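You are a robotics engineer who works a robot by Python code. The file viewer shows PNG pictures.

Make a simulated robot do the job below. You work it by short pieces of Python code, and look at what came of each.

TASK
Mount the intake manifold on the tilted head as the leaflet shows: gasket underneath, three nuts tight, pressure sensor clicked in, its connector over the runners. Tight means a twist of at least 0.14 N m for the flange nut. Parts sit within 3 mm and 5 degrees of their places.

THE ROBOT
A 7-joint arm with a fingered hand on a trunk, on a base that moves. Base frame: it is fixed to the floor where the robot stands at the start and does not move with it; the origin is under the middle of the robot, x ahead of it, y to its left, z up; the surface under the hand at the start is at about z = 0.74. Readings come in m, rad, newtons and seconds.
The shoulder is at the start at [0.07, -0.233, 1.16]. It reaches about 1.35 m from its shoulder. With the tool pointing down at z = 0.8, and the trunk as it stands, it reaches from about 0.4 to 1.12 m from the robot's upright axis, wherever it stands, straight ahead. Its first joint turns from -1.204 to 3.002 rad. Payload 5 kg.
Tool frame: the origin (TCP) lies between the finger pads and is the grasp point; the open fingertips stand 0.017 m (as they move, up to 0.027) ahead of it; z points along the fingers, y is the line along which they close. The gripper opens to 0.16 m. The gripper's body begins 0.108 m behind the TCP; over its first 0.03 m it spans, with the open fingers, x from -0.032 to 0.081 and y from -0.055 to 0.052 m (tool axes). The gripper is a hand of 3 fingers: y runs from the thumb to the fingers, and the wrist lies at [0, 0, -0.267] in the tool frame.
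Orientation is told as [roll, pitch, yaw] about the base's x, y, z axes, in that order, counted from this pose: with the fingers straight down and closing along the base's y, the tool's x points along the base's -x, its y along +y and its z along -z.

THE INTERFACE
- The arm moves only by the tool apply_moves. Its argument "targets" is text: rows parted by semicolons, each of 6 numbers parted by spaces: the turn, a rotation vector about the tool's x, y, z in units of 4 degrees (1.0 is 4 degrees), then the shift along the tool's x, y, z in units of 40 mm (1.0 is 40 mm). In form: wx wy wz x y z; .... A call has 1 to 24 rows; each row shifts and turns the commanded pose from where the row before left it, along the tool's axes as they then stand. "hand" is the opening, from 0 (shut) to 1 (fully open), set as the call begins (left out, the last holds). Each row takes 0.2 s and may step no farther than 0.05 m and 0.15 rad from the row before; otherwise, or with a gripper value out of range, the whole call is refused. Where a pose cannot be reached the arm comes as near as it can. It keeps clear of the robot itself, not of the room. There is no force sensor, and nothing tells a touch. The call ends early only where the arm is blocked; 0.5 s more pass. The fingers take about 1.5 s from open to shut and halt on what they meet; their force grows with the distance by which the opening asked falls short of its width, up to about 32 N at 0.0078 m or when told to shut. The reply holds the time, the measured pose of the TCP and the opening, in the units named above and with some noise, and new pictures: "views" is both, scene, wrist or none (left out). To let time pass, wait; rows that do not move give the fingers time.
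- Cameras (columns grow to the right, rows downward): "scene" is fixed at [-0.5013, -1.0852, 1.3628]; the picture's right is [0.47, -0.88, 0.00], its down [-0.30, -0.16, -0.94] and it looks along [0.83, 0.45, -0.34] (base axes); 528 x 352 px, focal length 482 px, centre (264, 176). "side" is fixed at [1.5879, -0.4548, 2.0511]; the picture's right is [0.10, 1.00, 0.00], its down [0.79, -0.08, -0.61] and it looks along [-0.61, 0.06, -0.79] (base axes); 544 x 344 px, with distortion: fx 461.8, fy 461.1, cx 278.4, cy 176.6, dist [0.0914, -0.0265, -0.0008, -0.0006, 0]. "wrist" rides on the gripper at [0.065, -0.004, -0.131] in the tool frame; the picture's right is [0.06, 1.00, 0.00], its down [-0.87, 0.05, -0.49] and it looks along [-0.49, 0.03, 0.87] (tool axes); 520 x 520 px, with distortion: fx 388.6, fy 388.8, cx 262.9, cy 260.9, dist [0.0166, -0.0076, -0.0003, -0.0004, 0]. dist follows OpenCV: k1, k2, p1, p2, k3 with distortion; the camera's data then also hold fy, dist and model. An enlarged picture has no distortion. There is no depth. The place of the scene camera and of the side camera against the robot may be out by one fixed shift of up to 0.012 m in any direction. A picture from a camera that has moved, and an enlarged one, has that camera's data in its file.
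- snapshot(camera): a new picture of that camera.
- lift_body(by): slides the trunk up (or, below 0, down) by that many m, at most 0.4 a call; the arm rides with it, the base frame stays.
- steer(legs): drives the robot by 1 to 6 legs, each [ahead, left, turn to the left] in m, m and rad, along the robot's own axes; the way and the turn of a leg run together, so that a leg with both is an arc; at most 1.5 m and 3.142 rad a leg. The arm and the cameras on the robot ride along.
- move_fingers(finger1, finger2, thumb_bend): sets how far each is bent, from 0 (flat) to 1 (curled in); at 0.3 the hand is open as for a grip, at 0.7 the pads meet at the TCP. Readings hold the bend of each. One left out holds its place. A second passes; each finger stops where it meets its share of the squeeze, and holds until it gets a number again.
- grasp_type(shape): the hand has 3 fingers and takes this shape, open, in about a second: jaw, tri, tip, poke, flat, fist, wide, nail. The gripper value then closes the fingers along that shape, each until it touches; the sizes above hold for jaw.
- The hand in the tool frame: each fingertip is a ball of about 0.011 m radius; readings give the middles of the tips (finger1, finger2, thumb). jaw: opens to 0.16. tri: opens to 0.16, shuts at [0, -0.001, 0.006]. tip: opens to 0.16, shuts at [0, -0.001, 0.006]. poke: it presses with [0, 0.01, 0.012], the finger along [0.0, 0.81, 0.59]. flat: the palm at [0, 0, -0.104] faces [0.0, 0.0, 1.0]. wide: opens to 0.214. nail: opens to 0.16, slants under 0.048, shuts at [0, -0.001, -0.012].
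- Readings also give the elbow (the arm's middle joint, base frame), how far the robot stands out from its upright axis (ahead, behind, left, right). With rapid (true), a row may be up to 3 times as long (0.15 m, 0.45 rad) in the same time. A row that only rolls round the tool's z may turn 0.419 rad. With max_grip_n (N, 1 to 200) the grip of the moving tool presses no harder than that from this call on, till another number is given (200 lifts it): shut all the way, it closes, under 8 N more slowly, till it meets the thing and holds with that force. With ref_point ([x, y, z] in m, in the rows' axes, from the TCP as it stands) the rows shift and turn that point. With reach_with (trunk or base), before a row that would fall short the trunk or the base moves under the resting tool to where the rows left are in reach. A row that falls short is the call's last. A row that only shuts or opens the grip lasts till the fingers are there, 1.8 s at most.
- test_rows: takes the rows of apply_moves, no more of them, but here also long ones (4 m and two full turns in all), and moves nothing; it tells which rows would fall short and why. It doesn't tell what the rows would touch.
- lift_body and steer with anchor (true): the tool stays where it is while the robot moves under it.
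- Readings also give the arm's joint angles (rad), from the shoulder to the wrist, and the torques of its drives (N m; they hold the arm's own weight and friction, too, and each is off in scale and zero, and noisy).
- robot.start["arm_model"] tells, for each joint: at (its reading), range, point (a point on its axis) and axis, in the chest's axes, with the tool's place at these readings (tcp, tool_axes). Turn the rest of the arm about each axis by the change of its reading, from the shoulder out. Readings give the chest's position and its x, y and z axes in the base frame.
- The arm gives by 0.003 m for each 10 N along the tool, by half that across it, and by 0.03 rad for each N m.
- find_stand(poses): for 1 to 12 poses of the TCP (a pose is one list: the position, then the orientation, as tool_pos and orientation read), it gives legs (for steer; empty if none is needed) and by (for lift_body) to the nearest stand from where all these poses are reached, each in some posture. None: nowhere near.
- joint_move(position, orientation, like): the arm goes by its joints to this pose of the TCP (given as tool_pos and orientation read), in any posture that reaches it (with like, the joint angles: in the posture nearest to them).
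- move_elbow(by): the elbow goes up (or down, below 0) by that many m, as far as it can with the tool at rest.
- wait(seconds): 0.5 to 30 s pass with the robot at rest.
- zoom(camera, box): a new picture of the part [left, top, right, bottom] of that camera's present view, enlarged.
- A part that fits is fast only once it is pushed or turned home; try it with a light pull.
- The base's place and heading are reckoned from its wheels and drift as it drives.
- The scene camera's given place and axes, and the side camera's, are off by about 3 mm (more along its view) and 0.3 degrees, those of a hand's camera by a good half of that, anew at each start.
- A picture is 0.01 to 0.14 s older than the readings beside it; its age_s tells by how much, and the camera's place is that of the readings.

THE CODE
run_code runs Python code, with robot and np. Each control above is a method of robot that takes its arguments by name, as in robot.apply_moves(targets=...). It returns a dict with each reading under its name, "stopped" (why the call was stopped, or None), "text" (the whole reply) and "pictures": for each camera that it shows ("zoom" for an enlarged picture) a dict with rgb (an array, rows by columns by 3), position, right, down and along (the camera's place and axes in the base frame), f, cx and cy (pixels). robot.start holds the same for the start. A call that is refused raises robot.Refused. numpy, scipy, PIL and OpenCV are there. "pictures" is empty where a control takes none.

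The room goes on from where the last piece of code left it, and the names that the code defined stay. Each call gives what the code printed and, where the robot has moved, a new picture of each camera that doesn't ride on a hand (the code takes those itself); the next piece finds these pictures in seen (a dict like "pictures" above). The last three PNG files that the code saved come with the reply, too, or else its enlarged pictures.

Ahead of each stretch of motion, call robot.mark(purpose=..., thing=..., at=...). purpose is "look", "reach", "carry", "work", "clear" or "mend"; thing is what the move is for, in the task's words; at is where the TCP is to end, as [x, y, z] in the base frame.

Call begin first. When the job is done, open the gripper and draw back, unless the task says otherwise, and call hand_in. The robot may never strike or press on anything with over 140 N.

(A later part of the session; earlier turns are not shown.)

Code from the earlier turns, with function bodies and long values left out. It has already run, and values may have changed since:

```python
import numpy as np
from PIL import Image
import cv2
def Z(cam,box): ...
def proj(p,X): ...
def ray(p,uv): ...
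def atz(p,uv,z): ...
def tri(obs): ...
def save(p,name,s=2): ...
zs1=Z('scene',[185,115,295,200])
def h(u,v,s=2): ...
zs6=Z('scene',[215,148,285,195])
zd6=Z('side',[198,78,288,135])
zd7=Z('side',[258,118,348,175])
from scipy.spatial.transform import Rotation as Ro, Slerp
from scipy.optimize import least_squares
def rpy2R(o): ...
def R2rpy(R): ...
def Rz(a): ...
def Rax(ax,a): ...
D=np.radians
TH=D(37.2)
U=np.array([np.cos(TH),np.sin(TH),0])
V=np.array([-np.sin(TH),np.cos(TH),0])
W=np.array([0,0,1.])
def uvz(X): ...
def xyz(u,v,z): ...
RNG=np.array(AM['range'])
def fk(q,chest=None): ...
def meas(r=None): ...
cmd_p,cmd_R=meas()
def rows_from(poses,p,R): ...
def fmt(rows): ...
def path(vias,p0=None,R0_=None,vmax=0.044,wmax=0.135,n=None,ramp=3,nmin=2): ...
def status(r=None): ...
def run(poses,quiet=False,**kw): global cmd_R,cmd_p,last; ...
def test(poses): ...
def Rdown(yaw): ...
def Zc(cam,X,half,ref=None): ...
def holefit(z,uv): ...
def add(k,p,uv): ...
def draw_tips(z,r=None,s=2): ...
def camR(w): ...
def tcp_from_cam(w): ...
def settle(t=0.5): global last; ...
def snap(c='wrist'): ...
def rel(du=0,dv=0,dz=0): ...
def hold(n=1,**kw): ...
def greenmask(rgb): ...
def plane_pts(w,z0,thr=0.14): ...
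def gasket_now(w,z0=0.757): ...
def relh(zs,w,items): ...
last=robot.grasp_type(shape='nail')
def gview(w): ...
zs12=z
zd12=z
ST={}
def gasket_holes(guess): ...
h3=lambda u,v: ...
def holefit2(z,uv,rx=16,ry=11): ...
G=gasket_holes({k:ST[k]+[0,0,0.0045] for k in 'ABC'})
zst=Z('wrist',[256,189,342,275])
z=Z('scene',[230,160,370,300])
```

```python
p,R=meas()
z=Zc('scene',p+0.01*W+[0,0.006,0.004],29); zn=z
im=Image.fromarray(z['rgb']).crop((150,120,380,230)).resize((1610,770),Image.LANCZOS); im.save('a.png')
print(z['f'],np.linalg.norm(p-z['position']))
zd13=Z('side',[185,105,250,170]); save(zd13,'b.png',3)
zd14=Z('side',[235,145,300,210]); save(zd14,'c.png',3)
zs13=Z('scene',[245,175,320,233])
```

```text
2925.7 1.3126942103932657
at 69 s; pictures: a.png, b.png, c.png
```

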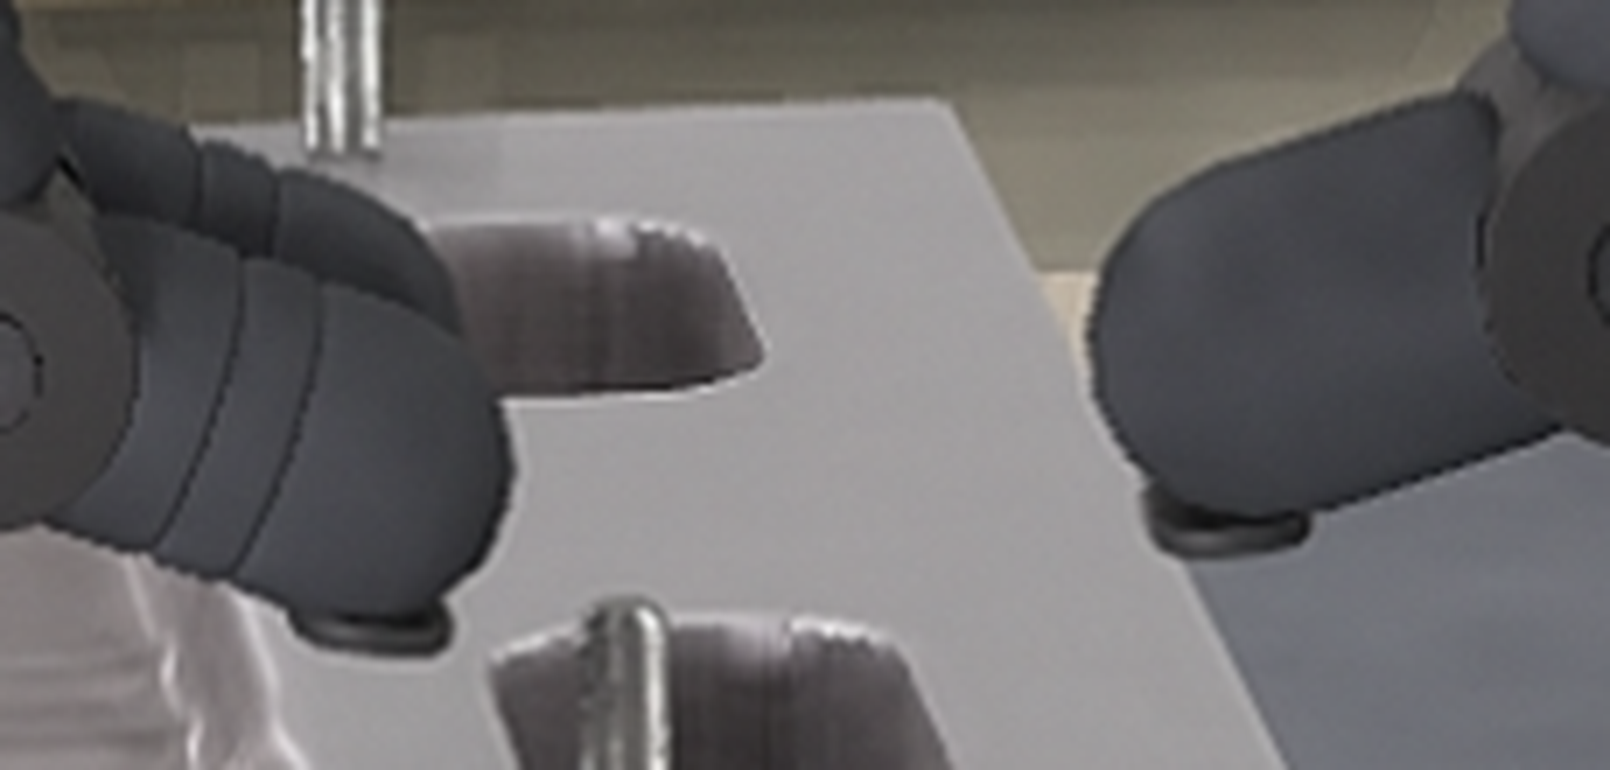

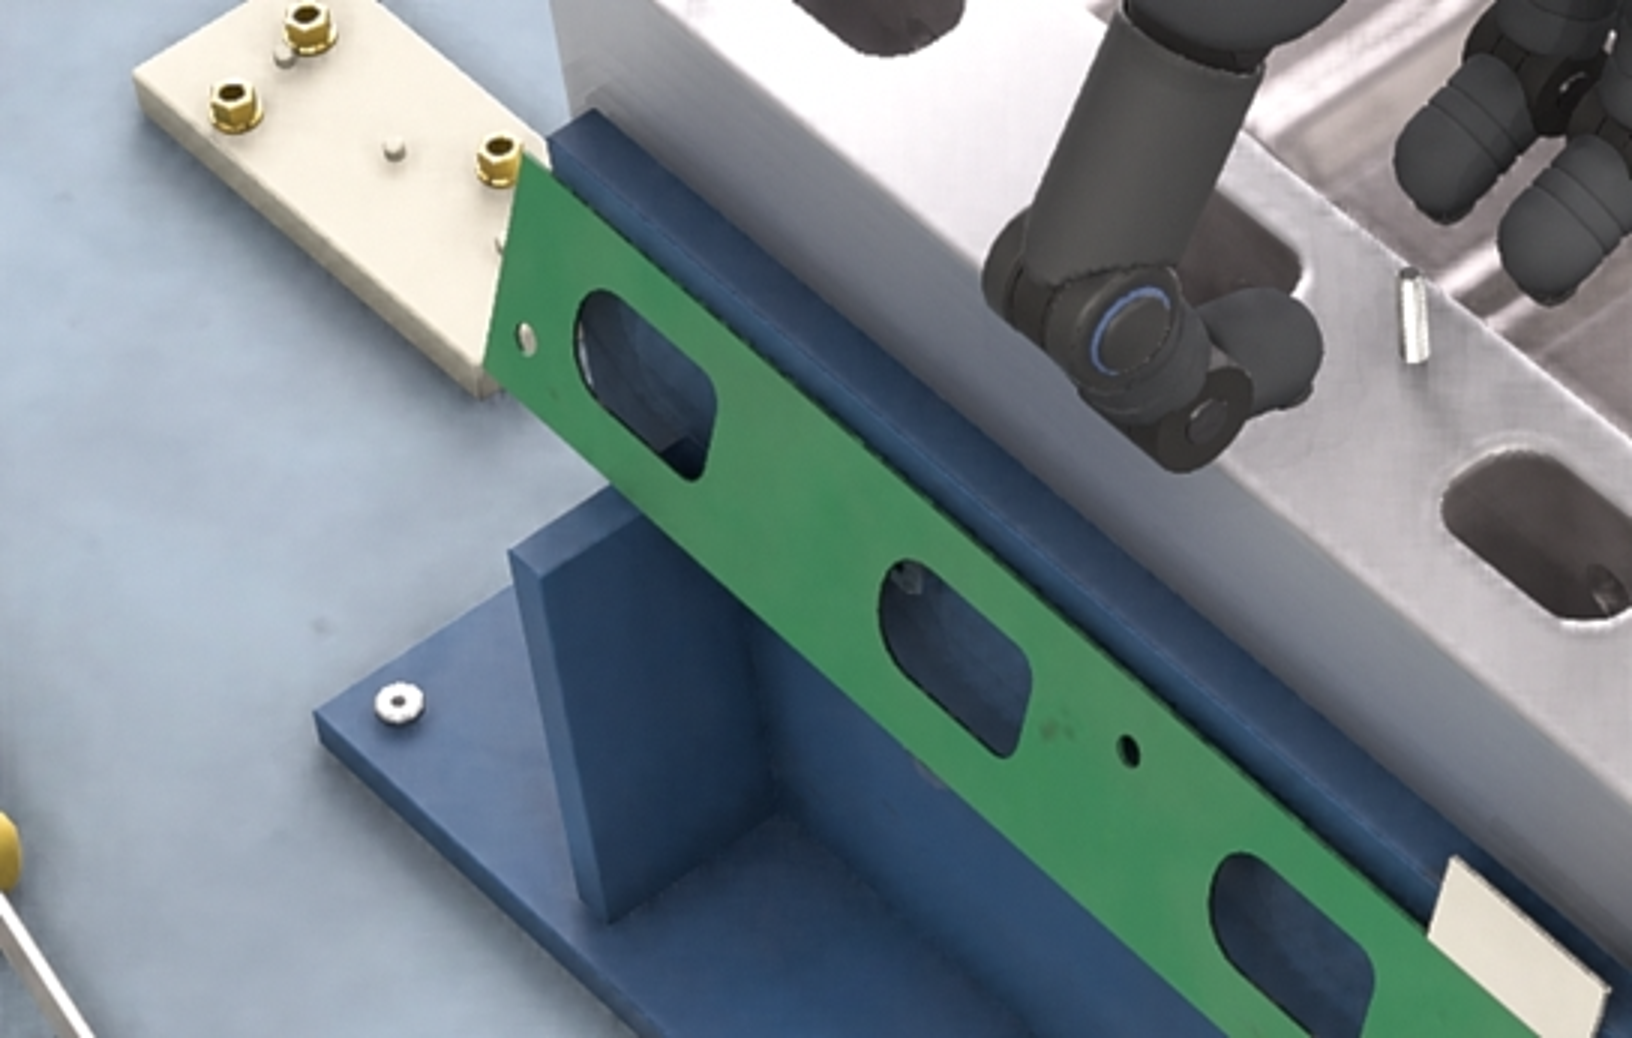

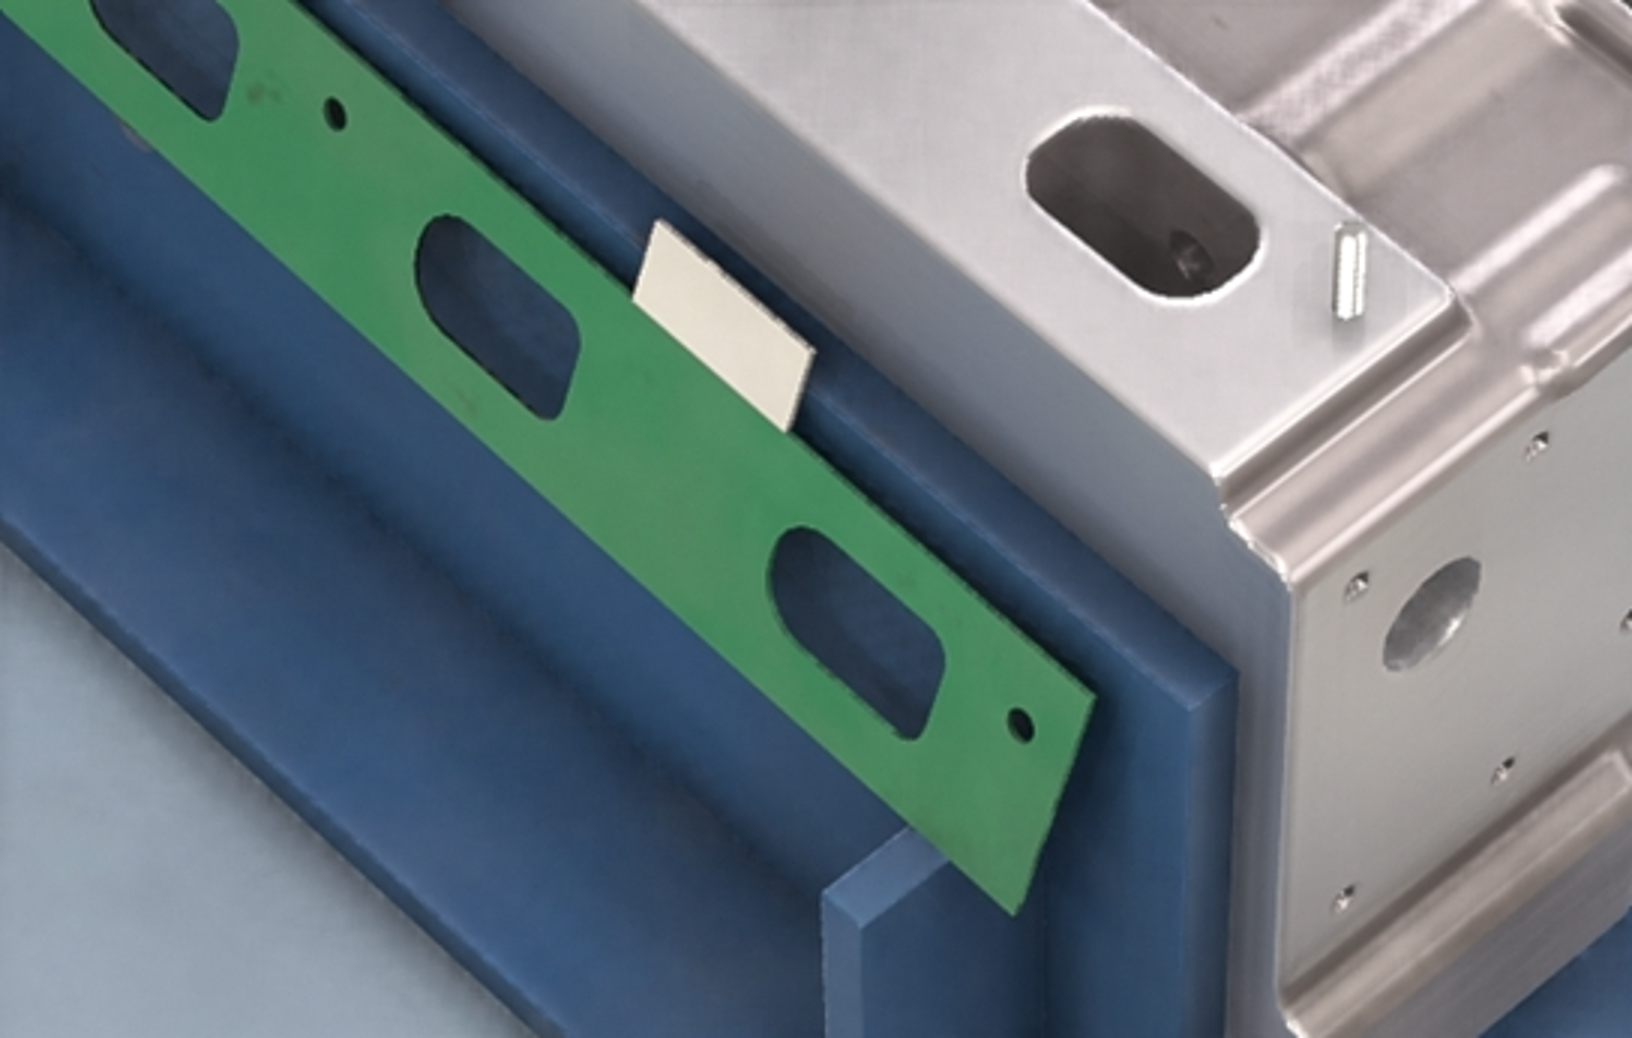

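```python
save(zs13,'a.png',2)
# gasket model (u,v) relative to hole B, top face
GM=dict(A=(0.2057,0),B=(0,0),C=(-0.197,-0.0277),Af=(0.2185,0.0162),Ab=(0.2185,-0.0391),Cf=(-0.2085,0.0162),Cb=(-0.2085,-0.0391))
obs=[('Cf',zd13,h3(524,152)),('Cb',zd13,h3(484,368)),('C',zd13,h3(526,338)),('B',zd13,h3(1129,750)),('B',zd14,h3(335,114)),('A',zd14,h3(1020,725)),('Af',zd14,h3(1093,697)),('Ab',zd14,h3(1016,914))]
zs_prev=Z('scene',[230,160,370,300]); obs.append(('Cb',zs_prev,h(447,288)))
HB=np.array([U,V,W]).T
def gpt(x,k): return xyz(*x[:3])+HB@Ro.from_rotvec(x[3:]).as_matrix()@np.array([*GM[k],0])
res=lambda x:np.concatenate([proj(p_,gpt(x,k))-np.array(uv) for k,p_,uv in obs])
s=least_squares(res,[0,-0.08,0.89,1.2,0,0]); print(s.x,np.degrees(Ro.from_rotvec(s.x[3:]).as_euler('xyz')),np.round(s.fun,1)); gx=s.x
for k in GM: print(k,uvz(gpt(gx,k)))
for nm,p_,uv in [('plate top back C',zd13,(548,139)),('plate top back A',zd14,(1190,712))]:
    for zz in (0.905,0.915,0.925): print(nm,uvz(atz(p_,h3(*uv),zz)))
print('plate corner',uvz(tri([(zd13,h3(548,139)),(zs_prev,h(401,163))])[0]), 'gusset',uvz(tri([(zd13,h3(509,550)),(zs_prev,h(486,246))])[0]))
print('stud B from wrist',uvz(atz(zst,(260,238),1.003)),uvz(atz(zst,(230,100),0.981)))
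```

```text
[-0.0124 -0.07    0.9096  1.2126  0.0009 -0.0036] [69.4783  0.1526 -0.1321] [ 0.3 -1.1  0.4 -2.6 -0.3  2.6  0.3  1.4  0.3  1.3  0.8 -1.1 -0.8  0.6
 -0.6 -1.2  0.7 -0.1]
A [ 0.1933 -0.0704  0.909 ]
B [-0.0124 -0.07    0.9096]
C [-0.2095 -0.0792  0.8842]
Af [ 0.2061 -0.0648  0.9242]
Ab [ 0.2059 -0.0842  0.8724]
Cf [-0.2209 -0.0638  0.9253]
Cb [-0.2211 -0.0832  0.8735]
plate top back C [-0.2381 -0.0481  0.905 ]
plate top back C [-0.2291 -0.0532  0.915 ]
plate top back C [-0.2201 -0.0584  0.925 ]
plate top back A [ 0.2114 -0.0434  0.905 ]
plate top back A [ 0.2165 -0.0485  0.915 ]
plate top back A [ 0.2216 -0.0537  0.925 ]
plate corner [-0.2113 -0.0624  0.9347] gusset [-0.1735 -0.1121  0.8722]
stud B from wrist [-0.0021 -0.0031  1.003 ] [-0.0027 -0.0034  0.981 ]
at 69 s; pictures: a.png
```

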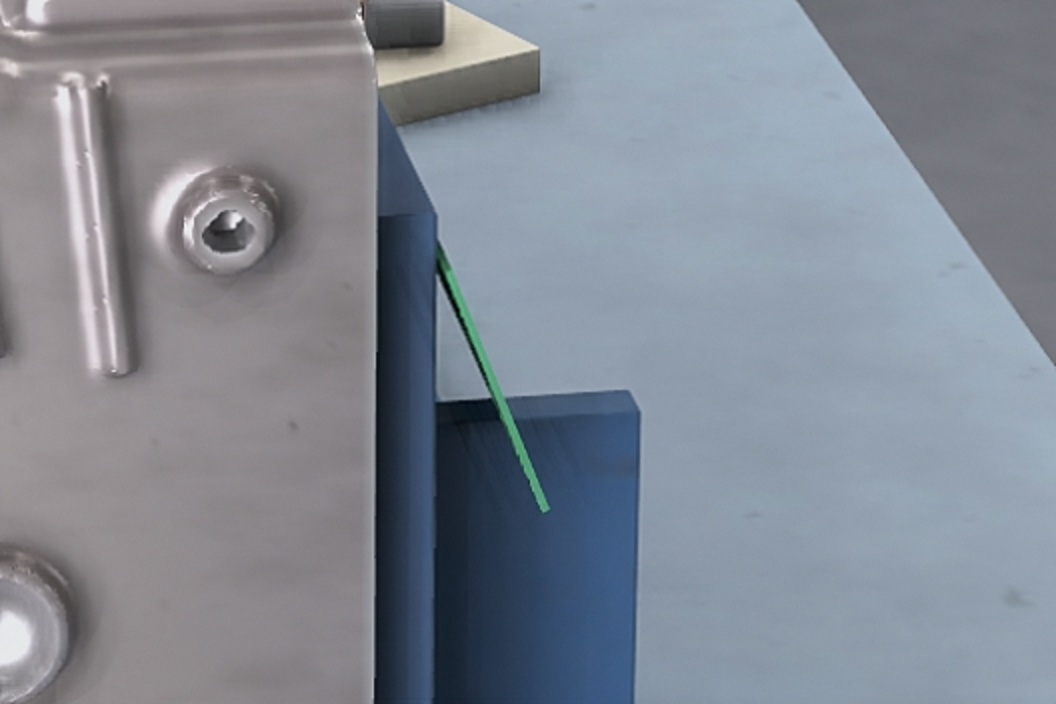

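```python
def ik(p,R,seed,chest=None,wreg=0.002):
    def f(q):
        pp,RR,_=fk(q,chest)
        return np.r_[(pp-p),0.3*Ro.from_matrix(RR@R.T).as_rotvec(),wreg*(q-seed)]
    s=least_squares(f,np.clip(seed,RNG[:,0]+1e-3,RNG[:,1]-1e-3),bounds=(RNG[:,0],RNG[:,1]))
    return s.x,np.linalg.norm(s.fun[:6])
Rflip=Rdown(TH+np.pi)
def Rback(a,flip=True): return Rax(U,D(a))@(Rflip if flip else Rdown(TH))
print(HB.T@Rback(69.5))
rng=np.random.default_rng(0)
for a in (69.5,85):
    print('tilt',a)
    sols=[]
    for i in range(25):
        q,e=ik(xyz(-0.006,-0.078,0.895),Rback(a),rng.uniform(RNG[:,0],RNG[:,1]),wreg=1e-4)
        if e<0.002: sols.append(q); print(np.round(q,2),'elbow',np.round(uvz(fk(q)[2][3]),2))
    print(robot.find_stand(poses=[list(map(float,np.r_[xyz(-0.006,-0.078,0.895),R2rpy(Rback(a))]))])['text'])
print(last['bend'],last['joint angles'])
```

```text
[[ 1.     -0.      0.    ]
 [-0.     -0.3502  0.9367]
 [ 0.     -0.9367 -0.3502]]
tilt 69.5
[ 1.69  1.15 -2.27  1.37  1.1   2.01 -1.15] elbow [-0.38 -0.1   1.16]
[-0.98  2.42  0.07  1.43 -0.68  1.76  3.  ] elbow [-0.21 -0.06  1.36]
[ 1.69  1.15 -2.27  1.37  1.1   2.01 -1.15] elbow [-0.38 -0.1   1.16]
[ 1.69  1.15 -2.27  1.37  1.1   2.01 -1.15] elbow [-0.38 -0.1   1.16]
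[ 1.74  1.14 -2.36  1.37  1.09  1.98 -1.2 ] elbow [-0.38 -0.1   1.18]
[-0.98  2.42  0.07  1.43 -0.69  1.76  2.99] elbow [-0.21 -0.06  1.36]
[-0.99  2.21  0.13  1.45  0.51  1.74 -2.05] elbow [-0.31 -0.08  1.31]
[ 1.69  1.15 -2.27  1.37  1.1   2.01 -1.15] elbow [-0.38 -0.1   1.16]
[ 1.69  1.15 -2.27  1.37  1.1   2.01 -1.15] elbow [-0.38 -0.1   1.16]
[ 1.69  1.15 -2.27  1.37  1.1   2.01 -1.15] elbow [-0.38 -0.1   1.16]
legs: []
by: 0.0
tilt 85
[ 1.56  1.17 -2.13  1.35  0.52  2.01 -1.65] elbow [-0.39 -0.09  1.14]
[ 1.56  1.17 -2.13  1.35  0.52  2.01 -1.65] elbow [-0.39 -0.09  1.14]
[ 1.56  1.17 -2.13  1.35  0.52  2.01 -1.65] elbow [-0.39 -0.09  1.14]
[ 1.61  1.17 -2.19  1.35  0.49  2.   -1.7 ] elbow [-0.39 -0.09  1.15]
[ 1.56  1.17 -2.13  1.35  0.52  2.01 -1.65] elbow [-0.39 -0.09  1.14]
[ 1.56  1.17 -2.13  1.35  0.52  2.01 -1.65] elbow [-0.39 -0.09  1.14]
[ 1.56  1.17 -2.13  1.35  0.52  2.01 -1.65] elbow [-0.39 -0.09  1.14]
[ 1.56  1.17 -2.13  1.35  0.52  2.01 -1.65] elbow [-0.39 -0.09  1.14]
legs: []
by: -0.1
[0.65, 0.65, 0.5] [2.594, 1.049, -2.398, 2.149, -1.429, 0.431, 0.276]
at 69 s; pictures: scene, side
```

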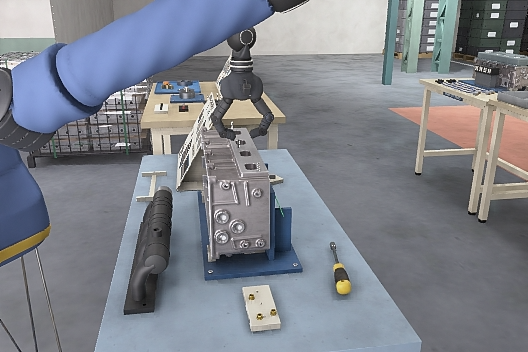

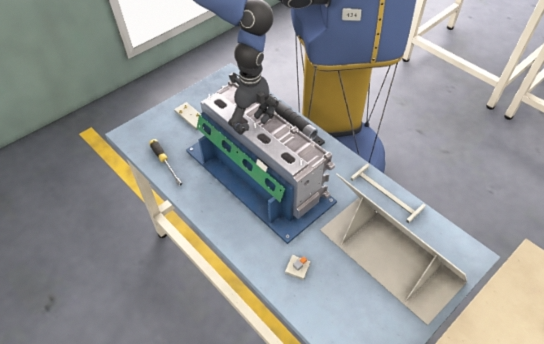

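```python
def chest_at(du=0,dv=0,dz=0,dyaw=0):
    c=dict(last); Cp=np.array(last['chest position'])+du*U+dv*V+dz*W
    return {'chest position':Cp,'chest axes':(Rz(dyaw)@np.array(last['chest axes']).T).T}
MID=RNG.mean(1);HALF=(RNG[:,1]-RNG[:,0])/2
def ikm(p,R,seed,chest=None):
    def f(q):
        pp,RR,_=fk(q,chest); m=HALF-np.abs(q-MID)
        return np.r_[(pp-p),0.3*Ro.from_matrix(RR@R.T).as_rotvec(),0.002*np.maximum(0,0.5-m)]
    s=least_squares(f,np.clip(seed,RNG[:,0]+1e-3,RNG[:,1]-1e-3),bounds=(RNG[:,0],RNG[:,1]))
    return s.x,np.linalg.norm(s.fun[:6])
sd0=np.array([1.74,1.14,-2.36,1.37,1.09,1.98,-1.2])
for du,dv,dz,dy in [(0,0,0,0),(0,0,0.15,0),(0,0,0.3,0),(0,0,-0.1,0),(-0.15,0,0,0),(-0.15,-0.03,0,0.3),(-0.25,-0.03,0,0.3),(-0.25,-0.03,0.15,0.3)]:
    ch=chest_at(du,dv,dz,dy)
    for a,pt in ((66,xyz(-0.006,-0.072,0.915)),(72,xyz(-0.006,-0.078,0.895)),(82,xyz(-0.006,-0.09,0.895)),(78,xyz(-0.006,-0.12,0.90))):
        q,e=ikm(pt,Rback(a),sd0,ch); print((du,dv,dz,dy),a,np.round(q,2),round(e,4),np.round(uvz(fk(q,ch)[2][3]),2))
```

```text
(0, 0, 0, 0) 66 [ 1.77  1.15 -2.34  1.41  1.22  2.01 -1.03] 0.0 [-0.38 -0.1   1.18]
(0, 0, 0, 0) 72 [ 1.65  1.16 -2.23  1.37  1.01  2.01 -1.22] 0.0 [-0.39 -0.1   1.16]
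(0, 0, 0, 0) 82 [ 1.63  1.16 -2.21  1.33  0.56  2.01 -1.64] 0.0 [-0.38 -0.1   1.15]
(0, 0, 0, 0) 78 [ 1.76  1.11 -2.39  1.26  0.53  2.01 -1.75] 0.0 [-0.36 -0.1   1.18]
(0, 0, 0.15, 0) 66 [ 1.46  1.05 -2.26  1.23  1.39  2.   -1.06] 0.0 [-0.33 -0.1   1.25]
(0, 0, 0.15, 0) 72 [ 1.43  1.03 -2.29  1.18  1.12  1.95 -1.37] 0.0 [-0.32 -0.1   1.24]
(0, 0, 0.15, 0) 82 [ 1.38  1.03 -2.21  1.13  0.64  2.   -1.78] 0.0 [-0.32 -0.1   1.23]
(0, 0, 0.15, 0) 78 [ 1.43  1.01 -2.27  1.07  0.66  2.01 -1.8 ] 0.0 [-0.31 -0.1   1.24]
(0, 0, 0.3, 0) 66 [ 1.25  0.9  -2.35  0.96  1.38  1.88 -1.31] 0.0 [-0.26 -0.09  1.32]
(0, 0, 0.3, 0) 72 [ 1.2   0.89 -2.3   0.92  1.01  1.9  -1.66] 0.0 [-0.26 -0.08  1.3 ]
(0, 0, 0.3, 0) 82 [ 1.17  0.85 -2.24  0.84  0.5   1.99 -2.13] 0.0 [-0.25 -0.08  1.28]
(0, 0, 0.3, 0) 78 [ 1.19  0.84 -2.26  0.78  0.53  2.01 -2.11] 0.0 [-0.24 -0.08  1.29]
(0, 0, -0.1, 0) 66 [ 1.99  1.19 -2.39  1.48  1.02  2.01 -1.08] 0.0 [-0.42 -0.08  1.13]
(0, 0, -0.1, 0) 72 [ 1.86  1.21 -2.27  1.44  0.83  2.01 -1.24] 0.0 [-0.42 -0.09  1.1 ]
(0, 0, -0.1, 0) 82 [ 1.86  1.2  -2.28  1.41  0.39  2.01 -1.67] 0.0 [-0.41 -0.09  1.1 ]
(0, 0, -0.1, 0) 78 [ 2.05  1.11 -2.57  1.34  0.31  2.01 -1.88] 0.0001 [-0.38 -0.09  1.15]
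(-0.15, 0, 0, 0) 66 [ 1.7   0.92 -2.28  1.22  1.07  1.89 -1.15] 0.0 [-0.4  -0.1   1.18]
(-0.15, 0, 0, 0) 72 [ 1.63  0.93 -2.21  1.19  0.81  1.9  -1.4 ] 0.0 [-0.41 -0.1   1.16]
(-0.15, 0, 0, 0) 82 [ 1.59  0.92 -2.15  1.14  0.31  1.95 -1.85] 0.0 [-0.4  -0.1   1.15]
(-0.15, 0, 0, 0) 78 [ 1.61  0.9  -2.18  1.07  0.37  1.98 -1.81] 0.0 [-0.39 -0.1   1.15]
(-0.15, -0.03, 0, 0.3) 66 [ 1.63  1.35 -2.14  1.4   1.41  1.99 -0.74] 0.0 [-0.41 -0.15  1.15]
(-0.15, -0.03, 0, 0.3) 72 [ 1.6   1.35 -2.17  1.37  1.19  1.93 -1.  ] 0.0 [-0.41 -0.15  1.14]
(-0.15, -0.03, 0, 0.3) 82 [ 1.55  1.37 -2.11  1.36  0.66  1.9  -1.5 ] 0.0 [-0.42 -0.15  1.14]
(-0.15, -0.03, 0, 0.3) 78 [ 1.59  1.36 -2.13  1.29  0.72  1.95 -1.44] 0.0 [-0.41 -0.15  1.14]
(-0.25, -0.03, 0, 0.3) 66 [ 1.68  1.18 -2.23  1.25  1.31  1.88 -0.86] 0.0 [-0.41 -0.15  1.16]
(-0.25, -0.03, 0, 0.3) 72 [ 1.61  1.19 -2.19  1.23  1.03  1.85 -1.16] 0.0 [-0.42 -0.15  1.15]
(-0.25, -0.03, 0, 0.3) 82 [ 1.58  1.21 -2.12  1.23  0.42  1.86 -1.71] 0.0 [-0.43 -0.15  1.14]
(-0.25, -0.03, 0, 0.3) 78 [ 1.6   1.2  -2.14  1.15  0.51  1.9  -1.64] 0.0 [-0.42 -0.15  1.14]
(-0.25, -0.03, 0.15, 0.3) 66 [ 1.44  1.07 -2.28  1.07  1.4   1.79 -1.02] 0.0 [-0.36 -0.14  1.25]
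(-0.25, -0.03, 0.15, 0.3) 72 [ 1.38  1.09 -2.2   1.07  1.01  1.79 -1.4 ] 0.0 [-0.37 -0.14  1.23]
(-0.25, -0.03, 0.15, 0.3) 82 [ 1.35  1.09 -2.13  1.05  0.33  1.85 -2.01] 0.0 [-0.37 -0.14  1.23]
(-0.25, -0.03, 0.15, 0.3) 78 [ 1.37  1.08 -2.15  0.98  0.43  1.88 -1.93] 0.0 [-0.36 -0.14  1.23]
at 69 s; pictures: none, as the robot has not moved
```

```python
OFF=np.array([-0.002,-0.0036,-0.0045])   # fixed-camera frame -> robot frame near the studs (u,v,z)
def g3(x,u,v,n=0): return xyz(*x[:3])+HB@Ro.from_rotvec(x[3:]).as_matrix()@np.array([u,v,n])
grip=g3(gx,0.050,-0.0327,-0.0016)+HB@OFF; print('grip',uvz(grip))
Rp=Rback(70.0); pre=grip-0.035*Rp[:,2]
ch=chest_at(0,0,0.18)
qs=np.array(last['joint angles'])
qe,e=ikm(pre,Rp,np.array([1.45,1.04,-2.27,1.2,1.25,1.97,-1.2]),ch); print(np.round(qe,2),e)
print(np.round(ikm(grip,Rp,qe,ch)[0],2))
for t in np.linspace(0,1,11):
    q=qs+(qe-qs)*t; pp,RR,pts=fk(q,ch)
    print(round(t,1),'tcp',np.round(uvz(pp),3),'z',np.round(HB.T@RR[:,2],2),'x',np.round(HB.T@RR[:,0],2),'wrist',np.round(uvz(pts[5]),2),'elbow',np.round(uvz(pts[3]),2))
```

```text
grip [ 0.0355 -0.0837  0.8738]
[ 1.38  0.93 -2.27  0.99  0.95  1.95 -1.57] 5.478790665549262e-06
[ 1.38  0.92 -2.32  1.05  1.1   1.9  -1.45]
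0.0 tcp [ 0.003 -0.01   1.19 ] z [-0. -0. -1.] x [-1. -0.  0.] wrist [ 0.   -0.01  1.46] elbow [-0.43 -0.03  1.58]
0.1 tcp [0.08  0.013 1.164] z [ 0.12  0.25 -0.96] x [-0.97 -0.18 -0.17] wrist [ 0.05 -0.05  1.42] elbow [-0.4  -0.05  1.56]
0.2 tcp [0.147 0.024 1.151] z [ 0.23  0.46 -0.86] x [-0.86 -0.31 -0.4 ] wrist [ 0.08 -0.1   1.38] elbow [-0.37 -0.06  1.54]
0.3 tcp [0.199 0.022 1.144] z [ 0.32  0.62 -0.72] x [-0.67 -0.39 -0.63] wrist [ 0.11 -0.14  1.34] elbow [-0.35 -0.07  1.51]
0.4 tcp [0.233 0.009 1.137] z [ 0.37  0.74 -0.57] x [-0.4  -0.42 -0.81] wrist [ 0.13 -0.19  1.29] elbow [-0.33 -0.08  1.48]
0.5 tcp [ 0.247 -0.012  1.123] z [ 0.39  0.82 -0.42] x [-0.08 -0.43 -0.9 ] wrist [ 0.14 -0.23  1.24] elbow [-0.31 -0.09  1.45]
0.6 tcp [ 0.239 -0.037  1.1  ] z [ 0.36  0.88 -0.31] x [ 0.25 -0.42 -0.87] wrist [ 0.14 -0.27  1.18] elbow [-0.29 -0.1   1.41]
0.7 tcp [ 0.212 -0.06   1.064] z [ 0.31  0.92 -0.25] x [ 0.56 -0.38 -0.74] wrist [ 0.13 -0.31  1.13] elbow [-0.28 -0.1   1.37]
0.8 tcp [ 0.167 -0.081  1.015] z [ 0.22  0.95 -0.23] x [ 0.8  -0.31 -0.52] wrist [ 0.11 -0.33  1.08] elbow [-0.27 -0.1   1.33]
0.9 tcp [ 0.107 -0.099  0.955] z [ 0.12  0.96 -0.26] x [ 0.95 -0.19 -0.26] wrist [ 0.08 -0.35  1.03] elbow [-0.27 -0.1   1.29]
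1.0 tcp [ 0.035 -0.117  0.886] z [ 0.    0.94 -0.34] x [ 1. -0.  0.] wrist [ 0.04 -0.37  0.98] elbow [-0.27 -0.1   1.25]
at 69 s; pictures: none, as the robot has not moved
```

```python
robot.mark(purpose='mend',thing='gasket',at=[float(x) for x in pre])
def lift(by,**kw):
    global last,cmd_p
    last=robot.lift_body(by=by,**kw)
    if not kw.get('anchor'): cmd_p=cmd_p+[0,0,by]
    status()
lift(0.18)
Rq=lambda t: fk(qs+(qe-qs)*t,ch)[1]
vias=[(xyz(0.07,-0.04,1.16),Rq(0.2)),(xyz(0.11,-0.09,1.11),Rq(0.45)),(xyz(0.10,-0.12,1.03),Rq(0.7)),(xyz(0.06,-0.122,0.94),Rq(0.88)),(pre,Rp)]
ps=path(vias,wmax=0.14); print(len(ps))
def test_long(poses):
    step=int(np.ceil(len(poses)/24)); pp=poses[step-1::step]
    if pp[-1] is not poses[-1]: pp=pp+[poses[-1]]
    test(pp[:24])
test_long(ps)
q=np.array(last['joint angles'])
for pp,RR in ps[::2]:
    q,e=ikm(pp,RR,q); print(np.round(q,2),round(e,4),np.round(uvz(fk(q)[2][3]),2))
```

```text
t 72.4 stopped None uvz [ 0.0031 -0.0157  1.1852] rpy [ 0.11  0.46 37.36] w 0.0372 | err mm [-1.14  1.27  2.2 ] deg [-0.19  0.43 -0.14]
   q [2.592, 1.049, -2.395, 2.147, -1.433, 0.433, 0.276] elbow [0.2492, -0.7062, 1.5827] trunk [-0.73, 0.21]
   tips [[0.0152, 0.0306, -0.0123], [-0.0151, 0.0301, -0.0124], [-0.0002, -0.031, -0.0137]] tau [27.49, -25.48, 17.01, -6.76, 0.28, -0.14, 0.08]
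27
every row is in reach
fingertips at the last pose, as now bent (base frame): [[0.694, -0.509, 0.864], [0.67, -0.527, 0.864], [0.67, -0.502, 0.922]]
[ 2.52  1.09 -2.31  2.12 -1.47  0.42  0.23] 0.0 [-0.43 -0.04  1.55]
[ 2.47  1.14 -2.29  2.04 -1.39  0.5   0.05] 0.0 [-0.44 -0.05  1.53]
[ 2.37  1.18 -2.24  1.92 -1.31  0.64 -0.21] 0.0 [-0.44 -0.06  1.49]
[ 2.25  1.2  -2.2   1.81 -1.23  0.78 -0.46] 0.0 [-0.44 -0.07  1.47]
[ 2.13  1.21 -2.16  1.7  -1.13  0.9  -0.72] 0.0 [-0.43 -0.08  1.44]
[ 2.01  1.18 -2.13  1.57 -1.06  1.08 -1.  ] 0.0 [-0.41 -0.09  1.42]
[ 1.92  1.14 -2.15  1.46 -1.04  1.25 -1.33] 0.0 [-0.38 -0.09  1.41]
[ 1.86  1.08 -2.21  1.35 -1.04  1.4  -1.69] 0.0 [-0.35 -0.1   1.4 ]
[ 1.84  0.99 -2.36  1.25 -0.97  1.58 -2.03] 0.0 [-0.3 -0.1  1.4]
[ 1.49  1.06 -2.15  1.17  0.9   1.75 -0.56] 0.0 [-0.33 -0.1   1.29]
[ 1.45  1.03 -2.17  1.12  0.77  1.82 -1.01] 0.0 [-0.32 -0.1   1.28]
[ 1.41  0.99 -2.21  1.06  0.78  1.88 -1.33] 0.0 [-0.3  -0.1   1.26]
[ 1.39  0.94 -2.26  1.01  0.9   1.94 -1.51] 0.0 [-0.28 -0.1   1.25]
[ 1.38  0.93 -2.27  0.99  0.96  1.95 -1.56] 0.0 [-0.27 -0.1   1.24]
at 72 s; pictures: scene, side
```

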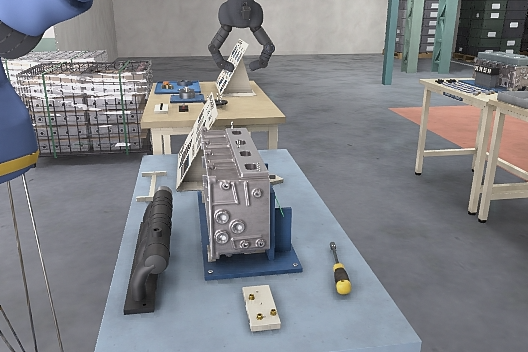

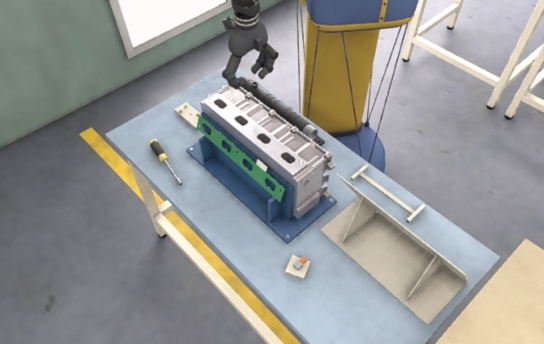

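```python
run(path(vias[:3],wmax=0.14),hand=0.014/0.16,max_grip_n=6)
p,R=meas()
if not last['stopped'] and np.linalg.norm(p-cmd_p)<0.008:
    ps=path(vias[3:],vmax=0.03,wmax=0.1); test(ps); run(ps); settle()
wa=snap(); save(wa,'w.png',2)
p,R=meas(); z=Zc('scene',p,40); save(z,'a.png',2)
```

```text
t 76.9 stopped None uvz [ 0.0975 -0.1197  1.0319] rpy [ -68.35  -47.67 -177.27] w 0.0131 | err mm [-2.47  0.31  1.9 ] deg [-0.12  0.12  0.23]
   q [1.845, 1.009, -2.44, 1.288, -0.546, 1.627, -1.84] elbow [0.3865, -0.6979, 1.3992] trunk [-0.73, 0.21]
   tips [[0.0151, 0.0181, -0.0107], [-0.0147, 0.0172, -0.0109], [0.0, -0.0182, -0.0127]] tau [41.65, -9.95, 17.5, -4.11, 0.94, 1.16, 0.13]
every row is in reach
fingertips at the last pose, as now bent (base frame): [[0.691, -0.504, 0.875], [0.667, -0.522, 0.876], [0.673, -0.505, 0.91]]
t 80.7 stopped None uvz [ 0.0357 -0.1147  0.8889] rpy [ -70.02    0.   -142.84] w 0.0131 | err mm [0.21 1.87 3.16] deg [ 0.01  0.01 -0.04]
   q [1.587, 0.894, -2.602, 1.091, 0.756, 1.798, -1.868] elbow [0.4361, -0.6608, 1.3052] trunk [-0.73, 0.21]
   tips [[0.0151, 0.0181, -0.0107], [-0.0147, 0.0172, -0.0109], [0.0, -0.0182, -0.0127]] tau [44.23, -1.14, -38.88, -5.18, 1.56, 0.05, 0.3]
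at 81 s; pictures: scene, side, w.png, a.png
```

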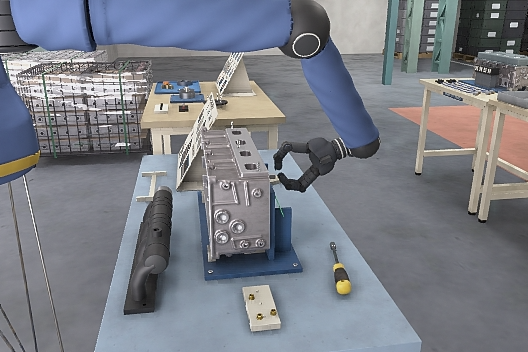

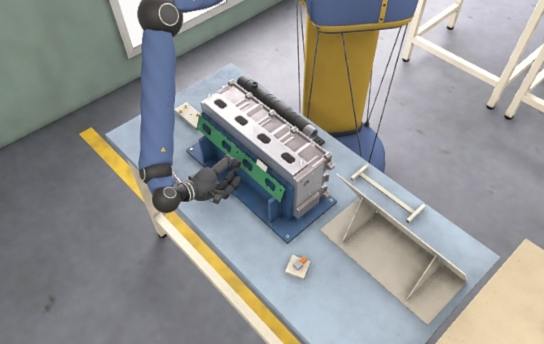

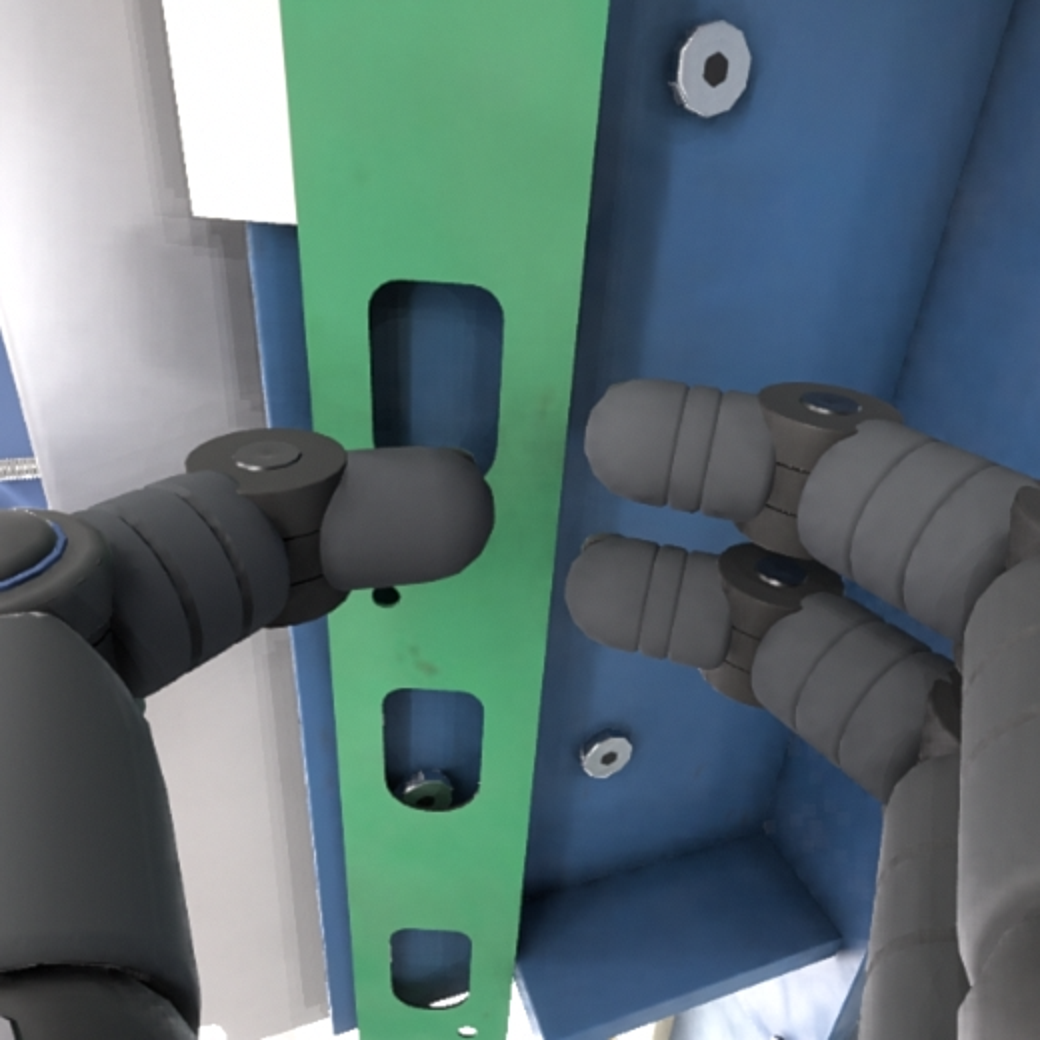

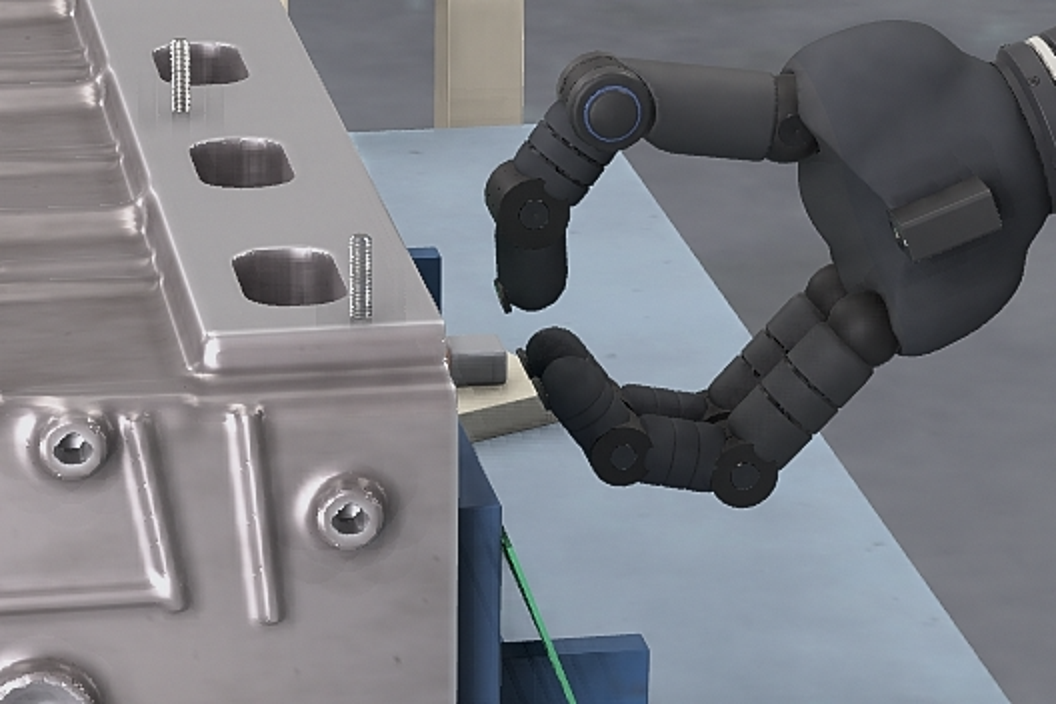

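```python
last=robot.move_elbow(by=-0.04); status(); settle()
p,R=meas()
zs14=Zc('scene',p-0.02*W,29); save(zs14,'a.png',3)
wa=snap()
zw5=Z('wrist',[160,110,340,290]); save(zw5,'b.png',2)
zw6=Z('wrist',[130,280,370,520]); save(zw6,'c.png',2)
```

```text
t 82.2 stopped None uvz [ 0.0325 -0.1164  0.8864] rpy [ -69.79   -0.46 -142.95] w 0.0131 | err mm [-2.98  0.14  0.66] deg [-0.45  0.24 -0.15]
   q [1.433, 0.932, -2.36, 1.03, 0.979, 1.911, -1.564] elbow [0.4176, -0.6667, 1.2673] trunk [-0.73, 0.21]
   tips [[0.0151, 0.0181, -0.0107], [-0.0147, 0.0172, -0.0109], [0.0, -0.0182, -0.0127]] tau [43.2, 4.26, 11.23, -4.96, 1.88, -0.13, 0.2]
at 83 s; pictures: scene, side, a.png, b.png, c.png
```

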